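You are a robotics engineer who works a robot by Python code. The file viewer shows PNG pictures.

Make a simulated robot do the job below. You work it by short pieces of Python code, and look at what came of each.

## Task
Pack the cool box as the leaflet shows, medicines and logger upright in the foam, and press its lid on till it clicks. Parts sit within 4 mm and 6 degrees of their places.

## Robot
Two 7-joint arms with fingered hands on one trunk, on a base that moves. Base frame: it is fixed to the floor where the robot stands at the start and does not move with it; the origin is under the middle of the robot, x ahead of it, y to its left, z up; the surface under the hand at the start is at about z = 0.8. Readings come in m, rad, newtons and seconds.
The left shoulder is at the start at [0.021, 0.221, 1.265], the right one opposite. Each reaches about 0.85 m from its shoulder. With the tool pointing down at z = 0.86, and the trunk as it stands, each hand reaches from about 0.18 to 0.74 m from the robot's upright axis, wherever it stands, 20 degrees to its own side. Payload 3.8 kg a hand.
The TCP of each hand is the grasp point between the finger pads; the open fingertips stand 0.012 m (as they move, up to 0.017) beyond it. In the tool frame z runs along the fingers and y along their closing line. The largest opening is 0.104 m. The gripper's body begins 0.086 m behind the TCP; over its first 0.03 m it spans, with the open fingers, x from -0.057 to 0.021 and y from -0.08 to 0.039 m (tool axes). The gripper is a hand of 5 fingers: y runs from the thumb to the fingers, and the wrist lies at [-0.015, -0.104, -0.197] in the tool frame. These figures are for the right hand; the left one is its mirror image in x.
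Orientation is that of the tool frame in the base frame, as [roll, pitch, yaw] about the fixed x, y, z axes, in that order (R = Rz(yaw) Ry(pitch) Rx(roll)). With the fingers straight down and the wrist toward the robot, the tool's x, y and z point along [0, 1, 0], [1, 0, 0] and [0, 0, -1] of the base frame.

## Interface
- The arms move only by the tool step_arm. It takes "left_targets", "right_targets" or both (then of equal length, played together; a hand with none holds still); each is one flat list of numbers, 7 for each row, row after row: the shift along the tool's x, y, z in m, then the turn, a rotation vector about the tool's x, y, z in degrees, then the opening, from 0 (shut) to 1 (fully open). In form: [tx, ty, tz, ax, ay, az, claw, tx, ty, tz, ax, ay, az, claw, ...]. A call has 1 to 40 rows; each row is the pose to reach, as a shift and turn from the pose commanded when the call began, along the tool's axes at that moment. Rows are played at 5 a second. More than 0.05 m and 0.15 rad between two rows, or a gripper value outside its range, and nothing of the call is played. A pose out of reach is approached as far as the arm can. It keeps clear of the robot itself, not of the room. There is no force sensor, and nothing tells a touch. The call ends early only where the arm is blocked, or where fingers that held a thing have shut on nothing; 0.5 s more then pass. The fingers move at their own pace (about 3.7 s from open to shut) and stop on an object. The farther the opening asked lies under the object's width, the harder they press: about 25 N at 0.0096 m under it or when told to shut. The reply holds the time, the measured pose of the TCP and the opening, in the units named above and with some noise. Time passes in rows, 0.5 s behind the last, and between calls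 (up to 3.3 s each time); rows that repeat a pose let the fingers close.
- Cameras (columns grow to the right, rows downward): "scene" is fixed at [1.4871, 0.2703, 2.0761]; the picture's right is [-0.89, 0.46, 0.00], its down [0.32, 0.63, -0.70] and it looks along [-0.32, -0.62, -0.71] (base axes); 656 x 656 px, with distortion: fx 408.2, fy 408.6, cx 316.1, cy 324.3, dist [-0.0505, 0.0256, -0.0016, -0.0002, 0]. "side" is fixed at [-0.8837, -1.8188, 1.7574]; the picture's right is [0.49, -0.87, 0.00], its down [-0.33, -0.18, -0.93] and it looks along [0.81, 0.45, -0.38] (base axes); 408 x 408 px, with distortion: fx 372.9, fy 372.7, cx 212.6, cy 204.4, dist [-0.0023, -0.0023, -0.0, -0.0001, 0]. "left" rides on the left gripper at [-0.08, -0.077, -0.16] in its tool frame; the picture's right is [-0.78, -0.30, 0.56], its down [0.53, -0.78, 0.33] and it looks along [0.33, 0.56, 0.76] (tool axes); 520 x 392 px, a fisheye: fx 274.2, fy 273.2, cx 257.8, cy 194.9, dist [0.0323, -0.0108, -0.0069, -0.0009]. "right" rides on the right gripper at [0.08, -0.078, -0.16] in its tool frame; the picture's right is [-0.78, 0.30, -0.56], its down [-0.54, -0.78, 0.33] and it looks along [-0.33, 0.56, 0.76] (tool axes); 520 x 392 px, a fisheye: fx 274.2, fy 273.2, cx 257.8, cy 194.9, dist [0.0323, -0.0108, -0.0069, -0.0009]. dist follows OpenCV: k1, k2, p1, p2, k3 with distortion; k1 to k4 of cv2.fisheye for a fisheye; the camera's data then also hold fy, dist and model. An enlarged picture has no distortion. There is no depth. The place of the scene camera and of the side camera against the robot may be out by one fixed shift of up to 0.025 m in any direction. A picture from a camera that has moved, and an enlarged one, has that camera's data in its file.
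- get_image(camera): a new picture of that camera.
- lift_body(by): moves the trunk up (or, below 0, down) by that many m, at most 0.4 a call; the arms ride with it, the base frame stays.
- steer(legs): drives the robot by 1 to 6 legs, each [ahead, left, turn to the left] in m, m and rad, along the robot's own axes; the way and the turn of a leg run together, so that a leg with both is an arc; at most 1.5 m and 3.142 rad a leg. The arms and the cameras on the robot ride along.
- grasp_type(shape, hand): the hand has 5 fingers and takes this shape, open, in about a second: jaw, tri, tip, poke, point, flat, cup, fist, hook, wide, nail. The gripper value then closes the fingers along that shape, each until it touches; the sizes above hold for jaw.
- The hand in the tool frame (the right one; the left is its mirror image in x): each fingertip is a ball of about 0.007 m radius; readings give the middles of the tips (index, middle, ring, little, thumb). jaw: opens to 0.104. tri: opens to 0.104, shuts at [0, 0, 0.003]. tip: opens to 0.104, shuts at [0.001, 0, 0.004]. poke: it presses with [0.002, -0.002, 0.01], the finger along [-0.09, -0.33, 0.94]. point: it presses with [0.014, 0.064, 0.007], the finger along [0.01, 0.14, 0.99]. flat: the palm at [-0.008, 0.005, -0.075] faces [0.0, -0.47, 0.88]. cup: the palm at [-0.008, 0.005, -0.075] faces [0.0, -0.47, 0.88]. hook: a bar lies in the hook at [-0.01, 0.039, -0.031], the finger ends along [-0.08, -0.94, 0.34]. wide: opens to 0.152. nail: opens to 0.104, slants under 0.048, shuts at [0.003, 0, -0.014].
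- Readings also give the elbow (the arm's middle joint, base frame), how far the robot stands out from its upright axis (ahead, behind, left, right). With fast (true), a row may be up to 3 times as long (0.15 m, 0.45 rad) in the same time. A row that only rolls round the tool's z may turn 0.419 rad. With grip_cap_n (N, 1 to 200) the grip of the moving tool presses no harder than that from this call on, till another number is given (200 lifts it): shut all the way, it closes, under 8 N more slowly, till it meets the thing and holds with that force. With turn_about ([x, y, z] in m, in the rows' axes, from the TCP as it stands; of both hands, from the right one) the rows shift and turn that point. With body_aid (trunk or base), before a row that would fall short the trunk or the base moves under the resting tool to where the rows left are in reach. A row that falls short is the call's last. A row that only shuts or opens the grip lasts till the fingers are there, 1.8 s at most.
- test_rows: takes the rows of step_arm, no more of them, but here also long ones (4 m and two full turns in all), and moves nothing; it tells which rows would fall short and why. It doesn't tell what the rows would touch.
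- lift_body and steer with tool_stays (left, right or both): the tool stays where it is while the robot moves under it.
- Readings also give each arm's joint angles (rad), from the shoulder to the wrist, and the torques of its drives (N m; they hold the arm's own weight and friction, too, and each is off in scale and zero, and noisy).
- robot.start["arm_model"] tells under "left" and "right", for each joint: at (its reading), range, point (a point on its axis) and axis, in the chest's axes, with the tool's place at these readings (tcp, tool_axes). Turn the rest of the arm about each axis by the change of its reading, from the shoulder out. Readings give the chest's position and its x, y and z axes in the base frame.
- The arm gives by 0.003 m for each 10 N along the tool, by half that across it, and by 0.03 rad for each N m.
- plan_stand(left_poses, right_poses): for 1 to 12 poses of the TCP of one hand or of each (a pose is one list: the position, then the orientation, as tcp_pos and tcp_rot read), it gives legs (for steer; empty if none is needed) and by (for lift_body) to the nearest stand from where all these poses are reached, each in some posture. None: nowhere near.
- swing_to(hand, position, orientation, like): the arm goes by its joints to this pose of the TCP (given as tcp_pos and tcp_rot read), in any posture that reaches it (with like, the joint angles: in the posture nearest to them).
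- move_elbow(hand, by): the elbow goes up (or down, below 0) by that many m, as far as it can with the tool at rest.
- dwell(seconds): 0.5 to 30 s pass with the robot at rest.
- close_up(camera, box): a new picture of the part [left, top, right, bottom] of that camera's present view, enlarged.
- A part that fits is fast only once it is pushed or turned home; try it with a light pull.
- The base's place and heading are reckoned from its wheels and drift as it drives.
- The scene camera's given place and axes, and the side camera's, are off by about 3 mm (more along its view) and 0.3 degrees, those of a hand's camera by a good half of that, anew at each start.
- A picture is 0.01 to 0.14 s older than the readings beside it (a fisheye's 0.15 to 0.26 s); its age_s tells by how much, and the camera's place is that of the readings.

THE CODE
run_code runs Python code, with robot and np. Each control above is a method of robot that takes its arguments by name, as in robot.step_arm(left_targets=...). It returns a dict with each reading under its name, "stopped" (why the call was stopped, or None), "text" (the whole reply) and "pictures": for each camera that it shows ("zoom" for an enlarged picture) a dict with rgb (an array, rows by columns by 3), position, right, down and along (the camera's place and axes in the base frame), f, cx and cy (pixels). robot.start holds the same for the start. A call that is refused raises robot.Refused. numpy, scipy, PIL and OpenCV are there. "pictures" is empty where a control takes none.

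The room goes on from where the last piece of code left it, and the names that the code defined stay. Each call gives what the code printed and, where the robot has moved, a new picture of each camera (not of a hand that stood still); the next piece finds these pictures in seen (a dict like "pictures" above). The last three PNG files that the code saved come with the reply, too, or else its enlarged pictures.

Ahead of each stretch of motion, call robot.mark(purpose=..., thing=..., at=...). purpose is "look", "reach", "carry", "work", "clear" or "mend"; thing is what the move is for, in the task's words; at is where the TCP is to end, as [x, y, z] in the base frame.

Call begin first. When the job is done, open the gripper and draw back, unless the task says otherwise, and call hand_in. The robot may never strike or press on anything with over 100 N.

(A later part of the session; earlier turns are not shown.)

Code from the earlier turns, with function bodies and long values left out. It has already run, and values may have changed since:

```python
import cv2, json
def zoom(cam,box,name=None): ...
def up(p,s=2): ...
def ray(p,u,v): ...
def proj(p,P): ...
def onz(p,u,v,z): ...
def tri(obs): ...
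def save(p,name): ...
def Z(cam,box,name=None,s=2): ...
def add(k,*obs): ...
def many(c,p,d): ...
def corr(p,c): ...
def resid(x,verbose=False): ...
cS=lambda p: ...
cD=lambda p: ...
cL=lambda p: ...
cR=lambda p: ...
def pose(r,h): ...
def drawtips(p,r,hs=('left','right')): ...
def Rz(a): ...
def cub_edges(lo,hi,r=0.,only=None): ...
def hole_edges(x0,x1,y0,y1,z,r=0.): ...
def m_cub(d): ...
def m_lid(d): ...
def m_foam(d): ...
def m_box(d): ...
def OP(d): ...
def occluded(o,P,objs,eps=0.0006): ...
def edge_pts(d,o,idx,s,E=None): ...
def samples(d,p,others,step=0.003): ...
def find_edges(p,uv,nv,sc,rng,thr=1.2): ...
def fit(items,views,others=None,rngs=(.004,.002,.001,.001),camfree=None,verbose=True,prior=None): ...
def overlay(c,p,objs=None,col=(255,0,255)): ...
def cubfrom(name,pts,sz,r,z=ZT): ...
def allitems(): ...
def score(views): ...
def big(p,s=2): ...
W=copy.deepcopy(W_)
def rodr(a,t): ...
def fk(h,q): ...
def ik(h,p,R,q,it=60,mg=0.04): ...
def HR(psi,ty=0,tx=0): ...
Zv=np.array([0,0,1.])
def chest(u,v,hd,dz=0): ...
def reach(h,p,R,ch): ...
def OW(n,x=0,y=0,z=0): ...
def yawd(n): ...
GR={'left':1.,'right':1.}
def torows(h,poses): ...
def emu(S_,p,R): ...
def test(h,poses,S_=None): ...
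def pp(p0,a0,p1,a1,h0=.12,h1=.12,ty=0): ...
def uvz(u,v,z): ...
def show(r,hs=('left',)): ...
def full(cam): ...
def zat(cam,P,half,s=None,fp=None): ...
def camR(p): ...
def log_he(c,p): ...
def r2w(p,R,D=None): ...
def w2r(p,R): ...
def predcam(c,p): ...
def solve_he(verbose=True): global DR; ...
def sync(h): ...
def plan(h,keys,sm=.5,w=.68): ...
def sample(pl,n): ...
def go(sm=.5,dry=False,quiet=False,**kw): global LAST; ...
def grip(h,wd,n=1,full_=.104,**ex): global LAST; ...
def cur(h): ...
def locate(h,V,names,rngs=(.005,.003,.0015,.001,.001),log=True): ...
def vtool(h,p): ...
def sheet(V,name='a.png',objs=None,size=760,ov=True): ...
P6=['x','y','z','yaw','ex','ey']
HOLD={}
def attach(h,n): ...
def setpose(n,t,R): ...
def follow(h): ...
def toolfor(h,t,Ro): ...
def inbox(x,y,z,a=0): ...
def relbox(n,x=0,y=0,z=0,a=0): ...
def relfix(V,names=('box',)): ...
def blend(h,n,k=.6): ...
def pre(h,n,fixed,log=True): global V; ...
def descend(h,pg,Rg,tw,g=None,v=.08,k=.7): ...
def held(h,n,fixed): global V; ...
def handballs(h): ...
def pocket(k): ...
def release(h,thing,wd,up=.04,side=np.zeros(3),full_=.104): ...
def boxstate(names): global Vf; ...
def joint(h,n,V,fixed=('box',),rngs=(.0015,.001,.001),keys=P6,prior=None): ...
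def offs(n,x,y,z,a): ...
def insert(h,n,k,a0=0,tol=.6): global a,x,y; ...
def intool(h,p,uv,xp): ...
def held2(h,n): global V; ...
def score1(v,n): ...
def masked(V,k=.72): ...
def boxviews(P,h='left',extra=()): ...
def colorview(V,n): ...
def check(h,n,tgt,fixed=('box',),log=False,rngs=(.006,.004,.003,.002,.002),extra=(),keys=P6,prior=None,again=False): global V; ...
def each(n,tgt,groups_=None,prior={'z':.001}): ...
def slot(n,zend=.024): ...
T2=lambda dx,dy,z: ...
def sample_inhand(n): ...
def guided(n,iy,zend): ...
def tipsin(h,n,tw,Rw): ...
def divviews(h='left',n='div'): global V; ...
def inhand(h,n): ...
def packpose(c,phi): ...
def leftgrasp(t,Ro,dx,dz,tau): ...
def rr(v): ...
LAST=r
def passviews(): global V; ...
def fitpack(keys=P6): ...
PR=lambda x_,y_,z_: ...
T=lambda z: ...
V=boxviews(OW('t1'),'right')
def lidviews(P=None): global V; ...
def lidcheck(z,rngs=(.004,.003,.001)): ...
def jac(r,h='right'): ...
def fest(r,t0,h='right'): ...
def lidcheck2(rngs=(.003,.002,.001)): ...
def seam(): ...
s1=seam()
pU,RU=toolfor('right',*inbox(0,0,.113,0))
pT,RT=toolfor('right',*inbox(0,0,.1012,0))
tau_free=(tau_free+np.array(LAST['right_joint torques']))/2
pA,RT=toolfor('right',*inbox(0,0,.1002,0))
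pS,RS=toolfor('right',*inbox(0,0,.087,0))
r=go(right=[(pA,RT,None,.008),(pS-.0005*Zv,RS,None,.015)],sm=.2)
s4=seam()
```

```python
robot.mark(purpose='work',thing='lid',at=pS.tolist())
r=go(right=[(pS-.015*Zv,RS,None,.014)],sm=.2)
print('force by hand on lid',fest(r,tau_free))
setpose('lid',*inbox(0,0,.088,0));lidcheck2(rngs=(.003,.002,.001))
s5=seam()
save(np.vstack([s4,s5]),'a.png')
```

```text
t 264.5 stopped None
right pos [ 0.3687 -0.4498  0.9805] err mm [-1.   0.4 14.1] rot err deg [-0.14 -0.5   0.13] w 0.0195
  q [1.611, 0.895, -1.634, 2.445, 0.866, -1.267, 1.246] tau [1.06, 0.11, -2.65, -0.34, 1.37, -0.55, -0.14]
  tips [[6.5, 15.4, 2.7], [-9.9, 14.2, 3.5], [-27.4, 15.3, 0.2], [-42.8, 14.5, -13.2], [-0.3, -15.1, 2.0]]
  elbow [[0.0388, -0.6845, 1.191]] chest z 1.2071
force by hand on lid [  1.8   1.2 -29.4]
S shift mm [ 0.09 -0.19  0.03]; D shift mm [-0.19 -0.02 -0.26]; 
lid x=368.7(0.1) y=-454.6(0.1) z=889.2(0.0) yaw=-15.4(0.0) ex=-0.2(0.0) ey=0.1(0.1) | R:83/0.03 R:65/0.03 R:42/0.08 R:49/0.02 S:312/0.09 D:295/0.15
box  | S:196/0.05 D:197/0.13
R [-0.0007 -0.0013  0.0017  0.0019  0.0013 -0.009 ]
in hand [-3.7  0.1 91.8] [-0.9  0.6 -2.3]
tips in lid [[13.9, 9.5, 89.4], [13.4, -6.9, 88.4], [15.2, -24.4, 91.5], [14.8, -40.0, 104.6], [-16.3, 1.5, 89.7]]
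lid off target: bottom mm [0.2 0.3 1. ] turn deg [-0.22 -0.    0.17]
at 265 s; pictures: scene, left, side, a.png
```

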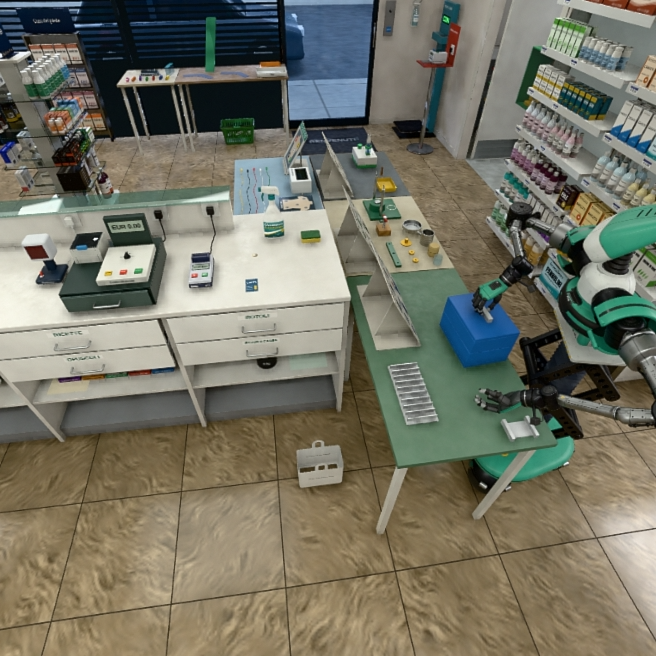

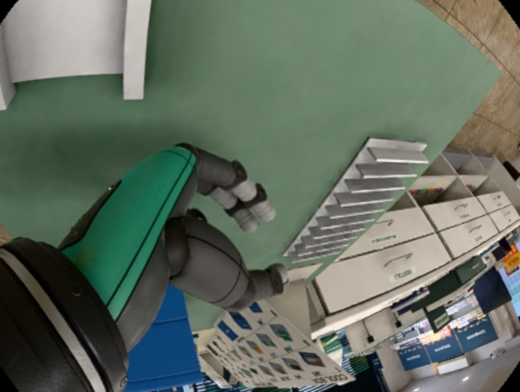

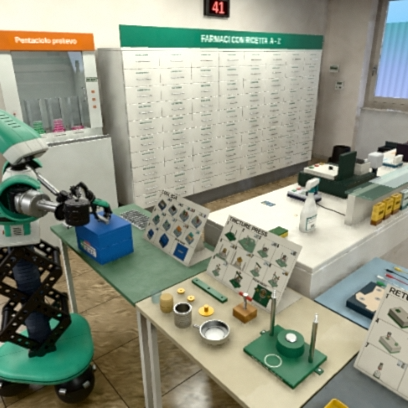

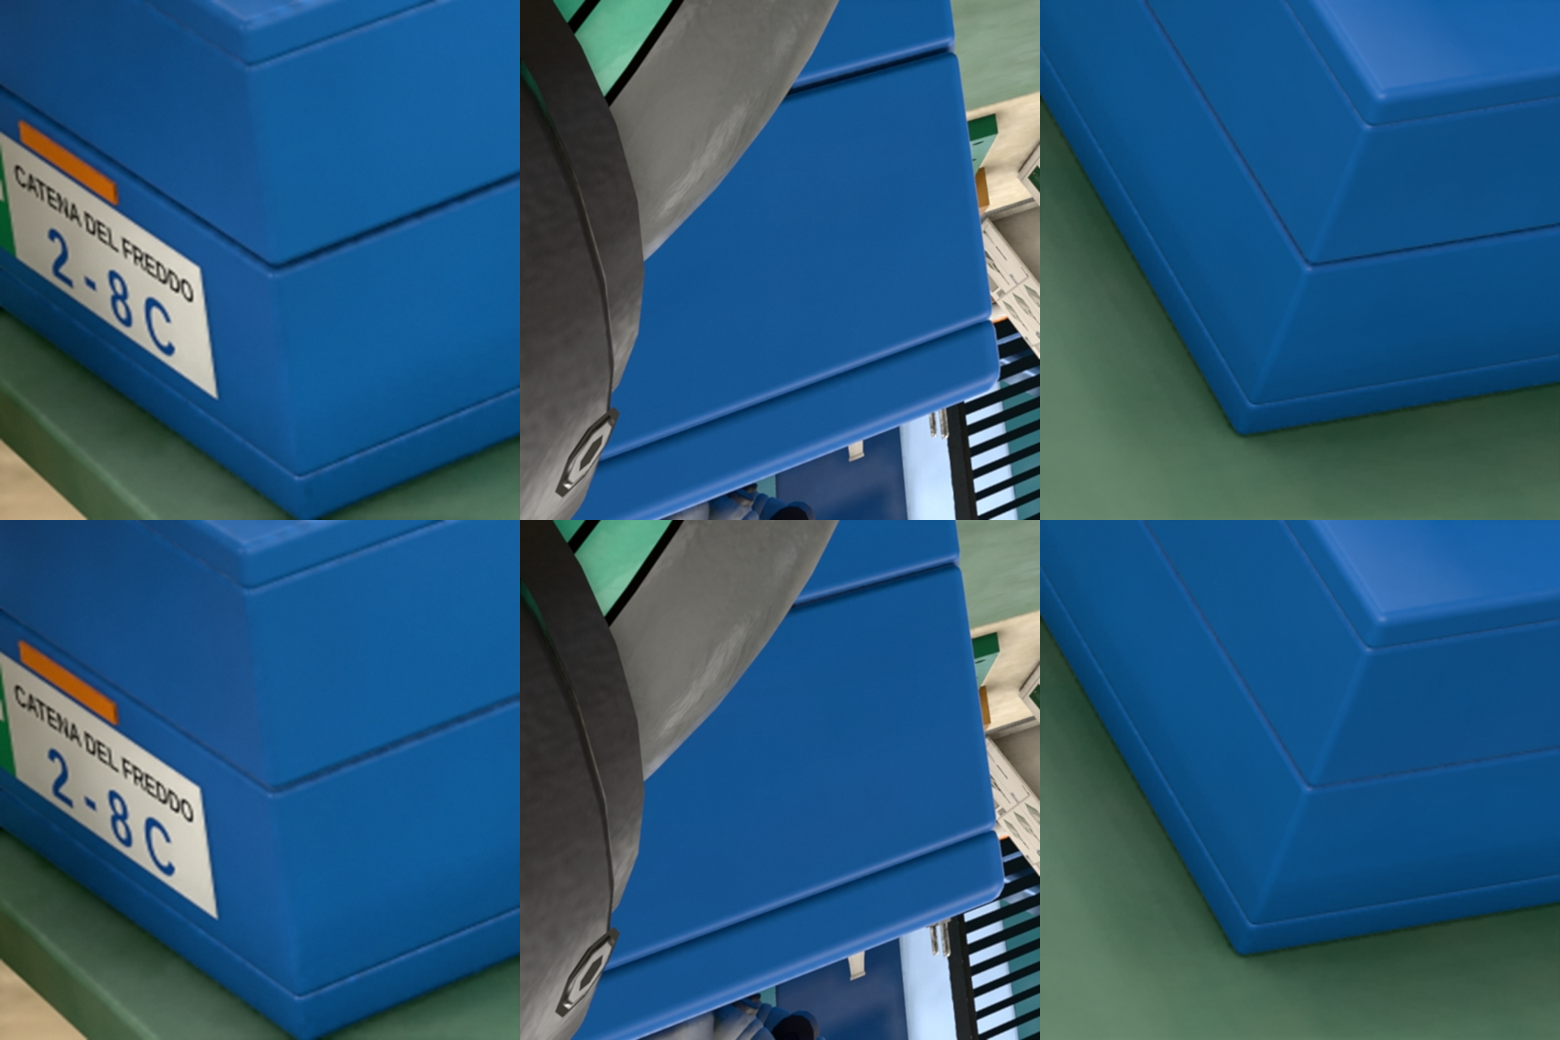

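```python
print(pS)
robot.mark(purpose='work',thing='lid',at=(pS+.003*Zv).tolist())
r=go(right=[(pS+.0028*Zv,RS,None,.022)],sm=.3)
print('force by hand on lid',fest(r,tau_free))
lidcheck2(rngs=(.004,.002,.001))
s6=seam()
save(np.vstack([s5,s6]),'a.png')
```

```text
[ 0.3689 -0.453   0.9814]
t 266.0 stopped None
right pos [ 0.3689 -0.449   0.9823] err mm [-0.8  1.1 -1.9] rot err deg [0.05 0.04 0.08] w 0.0181
  q [1.614, 0.895, -1.623, 2.45, 0.883, -1.279, 1.244] tau [12.87, 0.54, 8.99, 0.97, -1.3, 0.47, 0.09]
  tips [[5.7, 16.0, 4.0], [-11.3, 15.5, 4.2], [-27.4, 15.3, 0.2], [-42.8, 14.5, -13.2], [0.5, -14.9, 2.5]]
  elbow [[0.0403, -0.6864, 1.1912]] chest z 1.2071
force by hand on lid [-1.8 -0.2  5. ]
S shift mm [ 0.1  -0.18  0.03]; D shift mm [-0.21 -0.01 -0.24]; 
lid x=368.7(0.1) y=-454.5(0.1) z=889.2(0.1) yaw=-15.4(0.0) ex=-0.2(0.0) ey=0.1(0.1) | R:36/0.08 R:38/0.09 R:43/0.07 R:20/0.07 S:311/0.08 D:295/0.15
box  | S:196/0.04 D:196/0.13
R [-0.0015 -0.0028  0.0016  0.0005 -0.0002 -0.0084]
in hand [-0.5  0.9 93. ] [-0.9  0.2 -2.2]
tips in lid [[14.6, 5.4, 89.2], [14.8, -11.6, 88.7], [15.2, -27.8, 92.4], [15.0, -43.4, 105.6], [-16.0, -1.0, 90.5]]
lid off target: bottom mm [0.1 0.3 1. ] turn deg [-0.22  0.    0.16]
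at 266 s; pictures: scene, left, side, a.png
```

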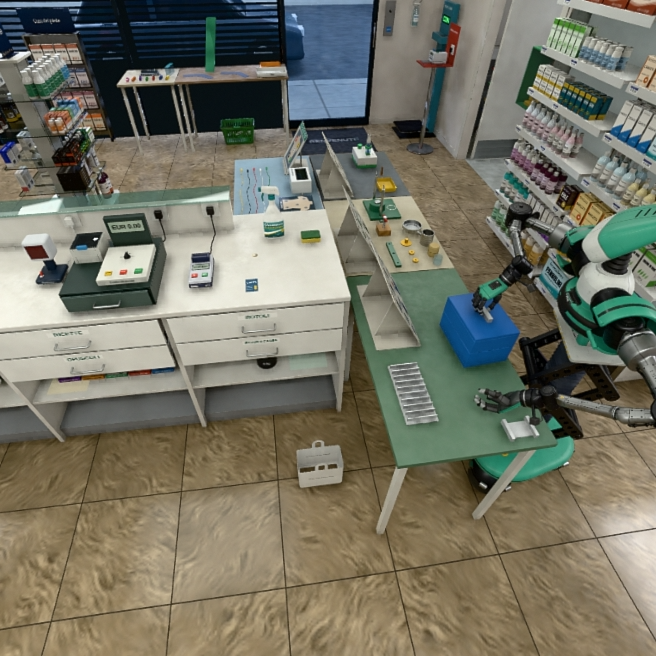

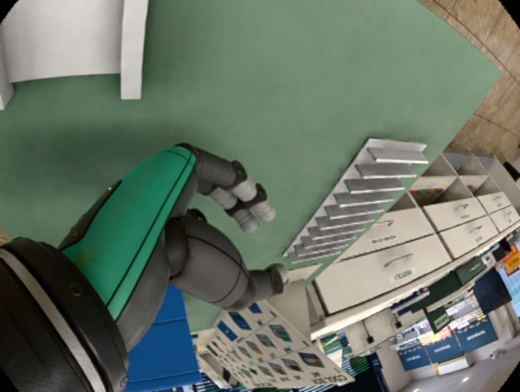

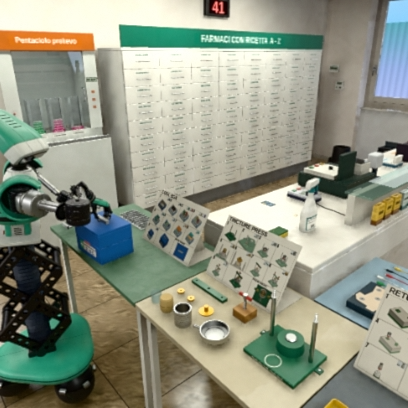

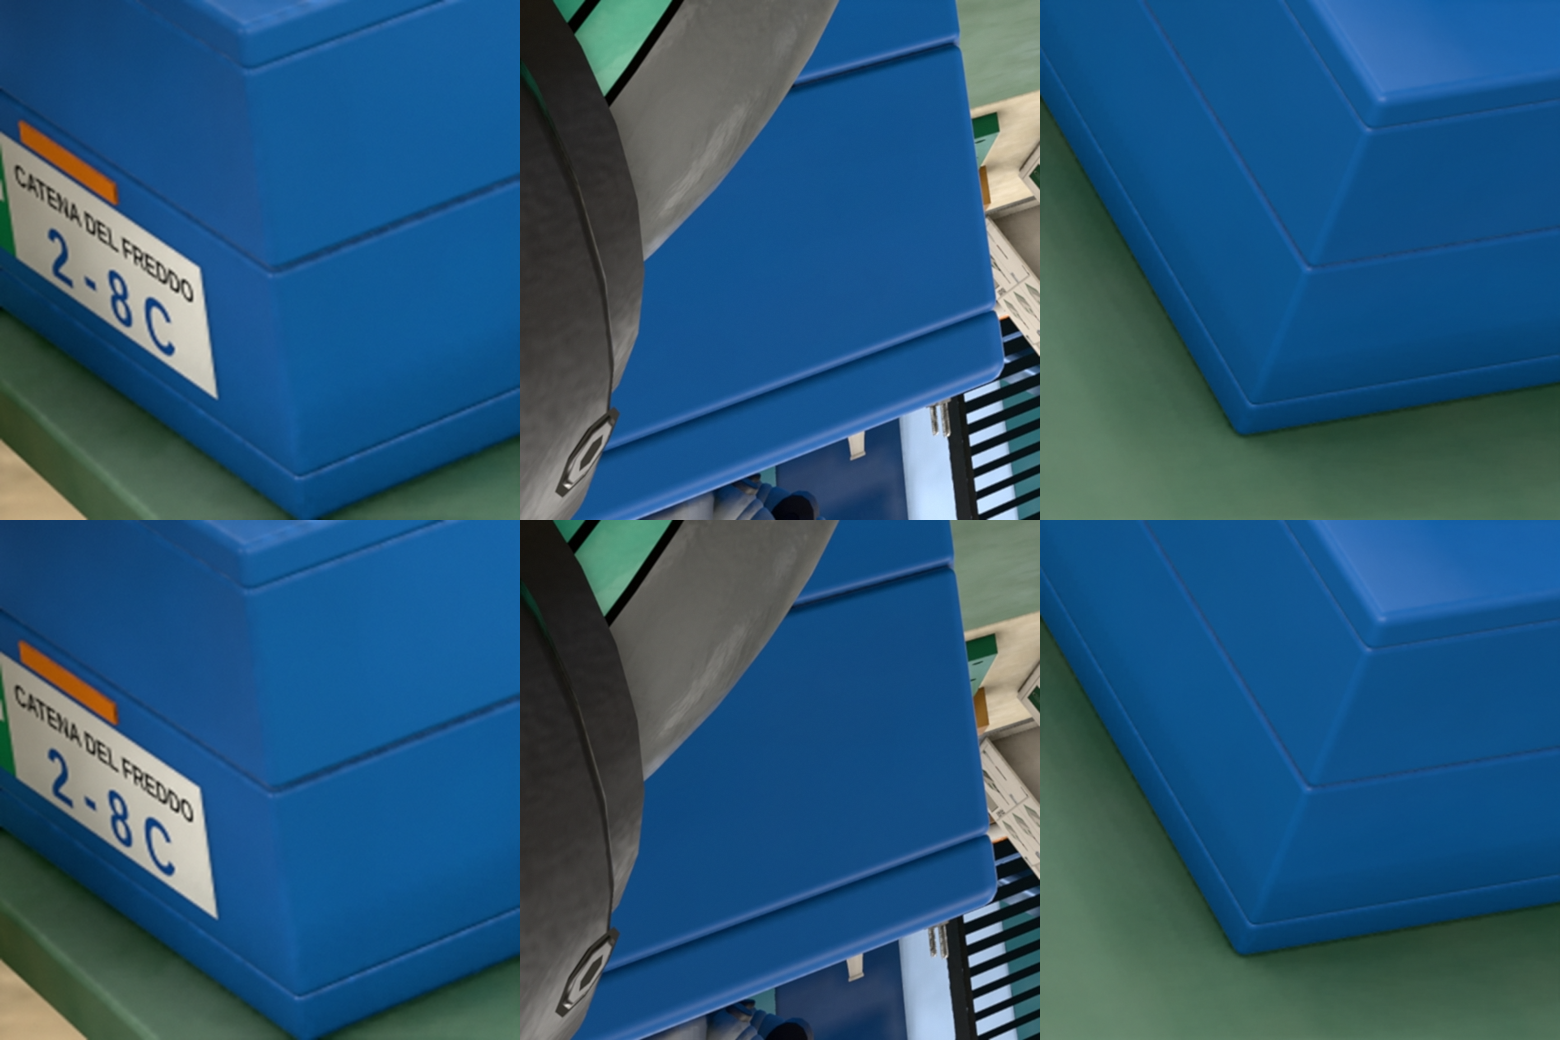

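```python
p,R=cur('right')
pe=uvz(.50,-.46,p[2]+.10)
keys=[(p+.045*Zv,R,.06/.152,.10),(pe,R,.10/.152,.16)]
if go(right=keys,sm=.4,dry=True):
    robot.mark(purpose='clear',thing='lid',at=pe.tolist())
    r=robot.step_arm(right_targets=[0,0,0,0,0,0,.045/.152]*2);GR['right']=.045/.152;HOLD.pop('right',None);print('opened to',r['right_grip_width'],r['right_fingertips'],fest(r,tau_free))
    if r['right_grip_width']>.035:
        r=go(right=keys,sm=.4)
        V=masked([zat('scene',OW('lid',z=.0),55),zat('side',OW('lid',z=.0),48)]);relfix(V);fit([(W['lid'],P6)],V,rngs=(.003,.002,.001));relbox('lid',0,0,.087,0)
        s7=seam();save(np.vstack([s6,s7]),'b.png');sheet(V,size=780,ov=False)
```

```text
14 rows: ['every row is in reach']
opened to 0.0445 [[0.0043, 0.03, 0.0048], [-0.0104, 0.0298, 0.0035], [-0.0273, 0.0298, 0.0], [-0.0425, 0.0315, -0.0112], [-0.0011, -0.03, 0.003]] [-0.9  0.2 -2.3]
t 270.1 stopped None
right pos [ 0.3201 -0.5975  1.0837] err mm [ 0.6  0.5 -0.5] rot err deg [ 0.09 -0.03  0.19] w 0.0968
  q [1.773, 1.375, -1.419, 2.332, 1.429, -1.19, 0.6] tau [8.63, -1.3, 6.76, -0.9, -0.5, 0.58, 0.1]
  tips [[5.0, 52.0, 5.2], [-11.7, 57.1, 3.8], [-28.3, 57.3, 0.6], [-43.5, 55.7, -17.5], [0.1, -57.7, 2.3]]
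  elbow [[-0.0984, -0.668, 1.2176]] chest z 1.2067
S shift mm [ 0.24 -0.21 -0.08]; D shift mm [-0.12 -0.05 -0.24]; 
lid x=368.8(0.1) y=-454.6(0.1) z=889.1(0.0) yaw=-15.5(0.0) ex=-0.1(0.0) ey=-0.0(0.0) | S:407/0.11 D:391/0.20
lid off target: bottom mm [0.2 0.3 0.9] turn deg [-0.09 -0.04  0.12]
at 270 s; pictures: scene, right, left, side, b.png, a.png
```

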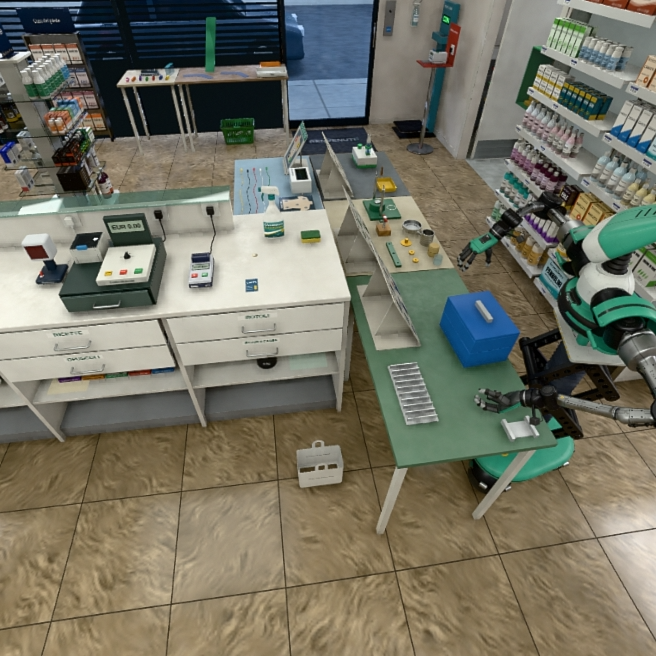

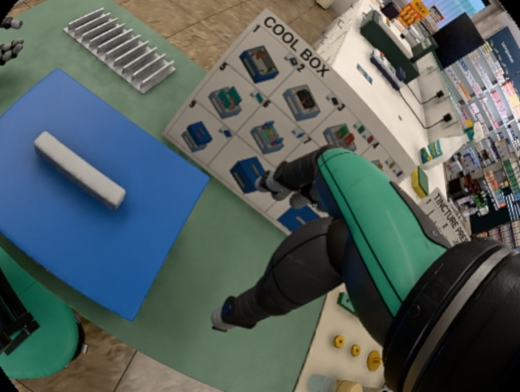

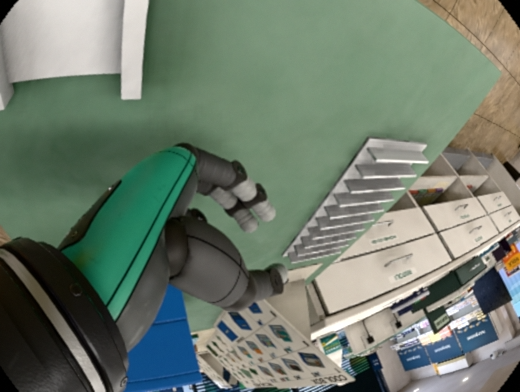

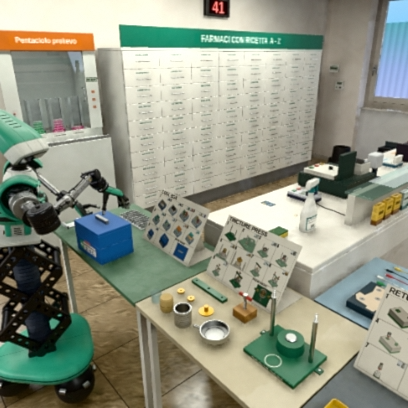

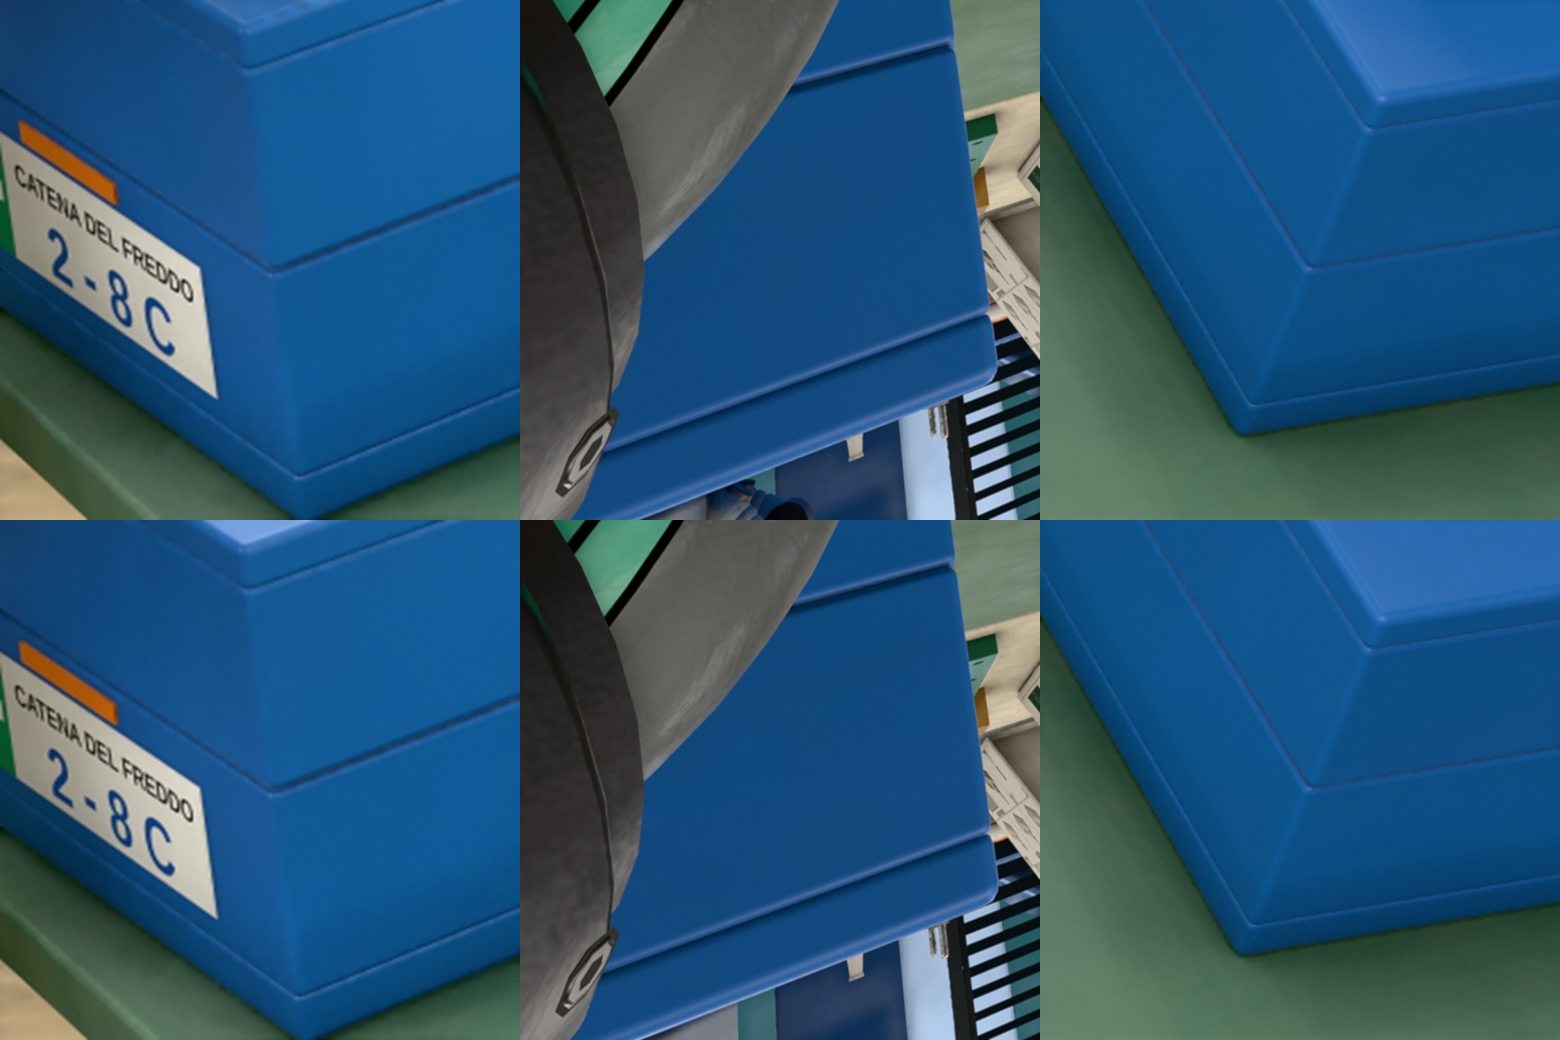

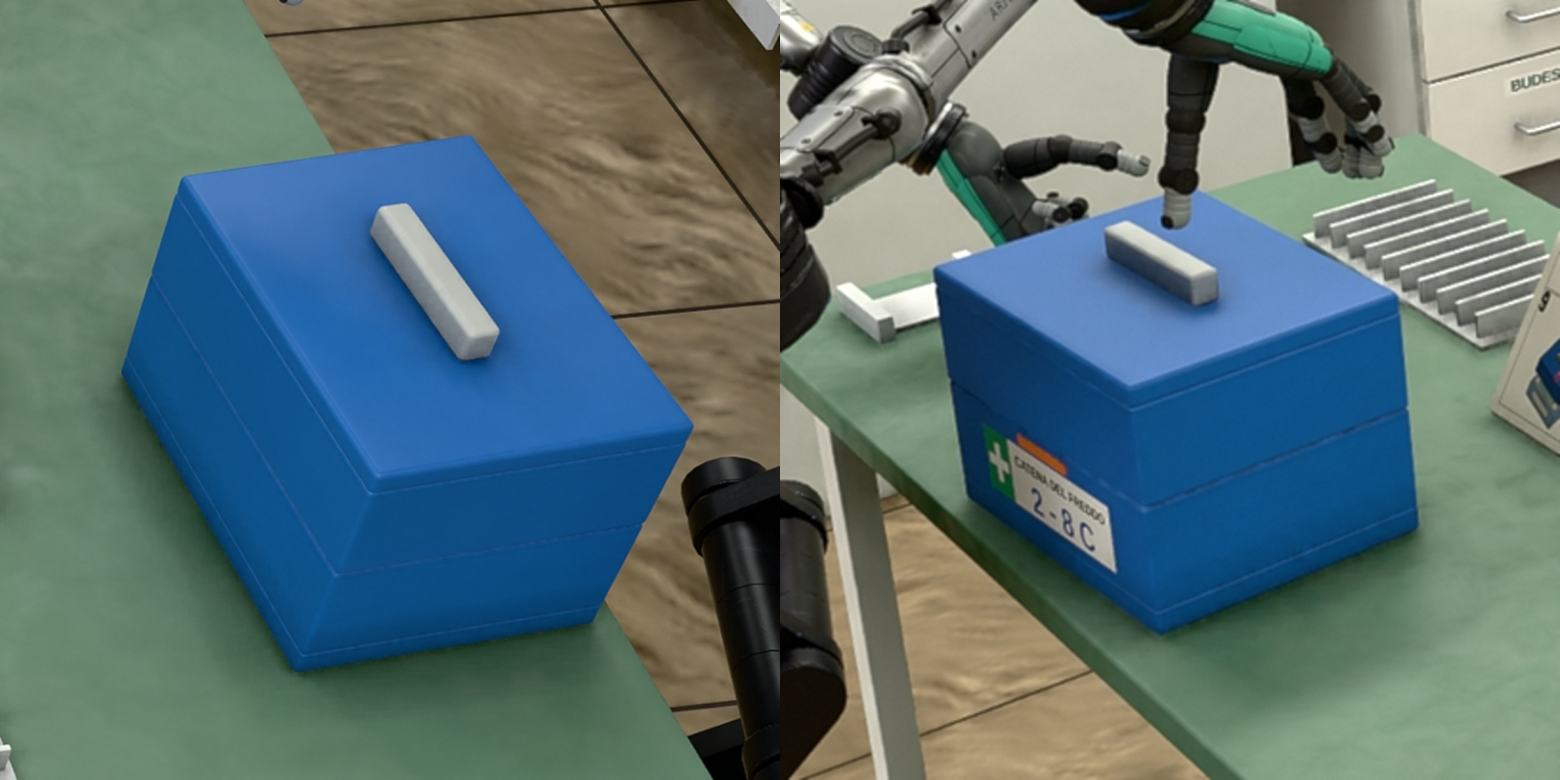

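```python
a0=robot.start['pictures']['scene']['rgb'];b0=robot.start['pictures']['side']['rgb']
a1=robot.get_image(camera='scene')['pictures']['scene']['rgb'];b1=robot.get_image(camera='side')['pictures']['side']['rgb']
def cr(im,b): return cv2.resize(im[b[1]:b[3],b[0]:b[2]],(760,760),interpolation=cv2.INTER_CUBIC)
save(np.vstack([np.hstack([cr(a0,[260,140,600,480]),cr(a1,[260,140,600,480])]),np.hstack([cr(b0,[50,130,328,408]),cr(b1,[50,130,328,408])])]),'a.png')
```

```text
at 270 s; pictures: a.png
```

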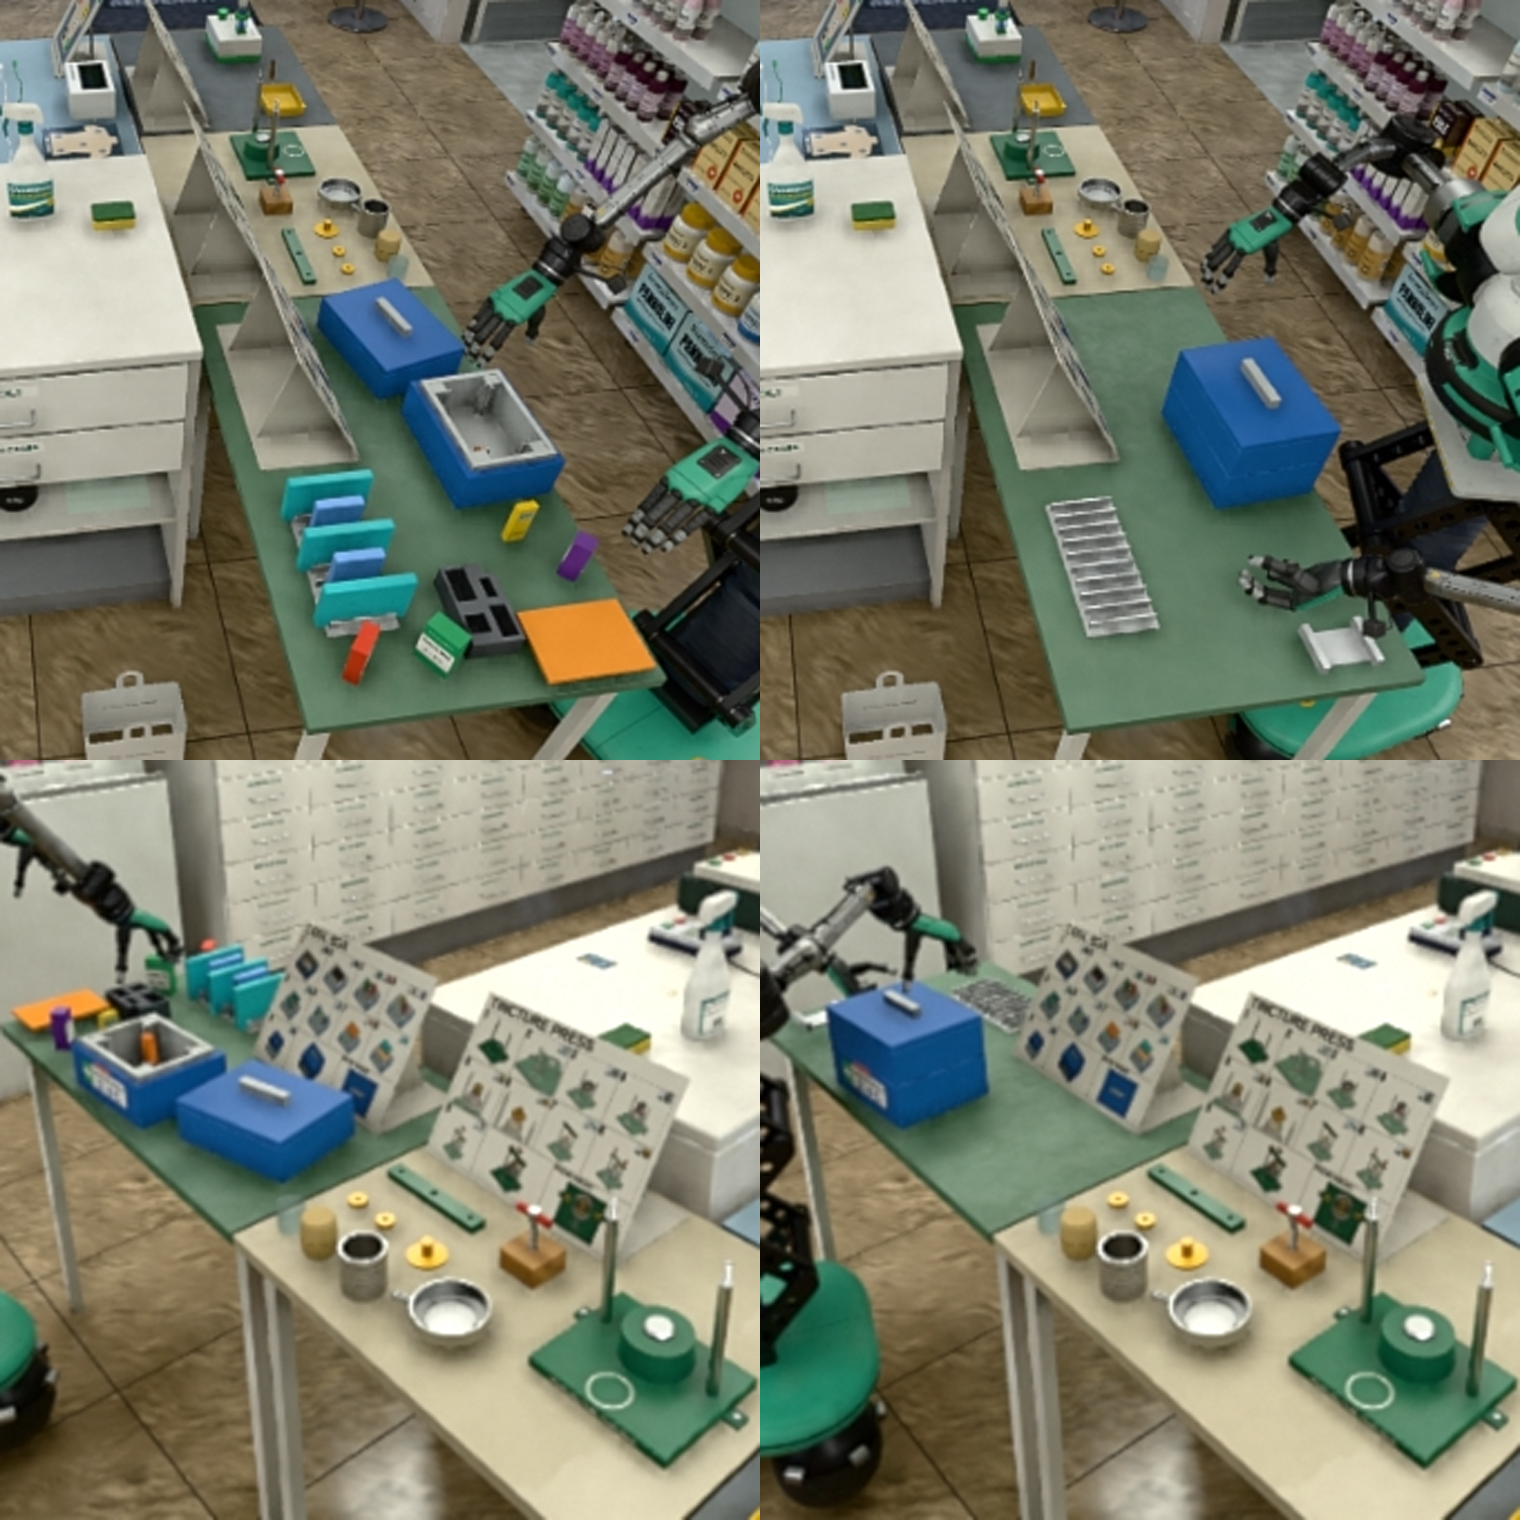

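Request:
hand_in()

```text
Handed in.
```

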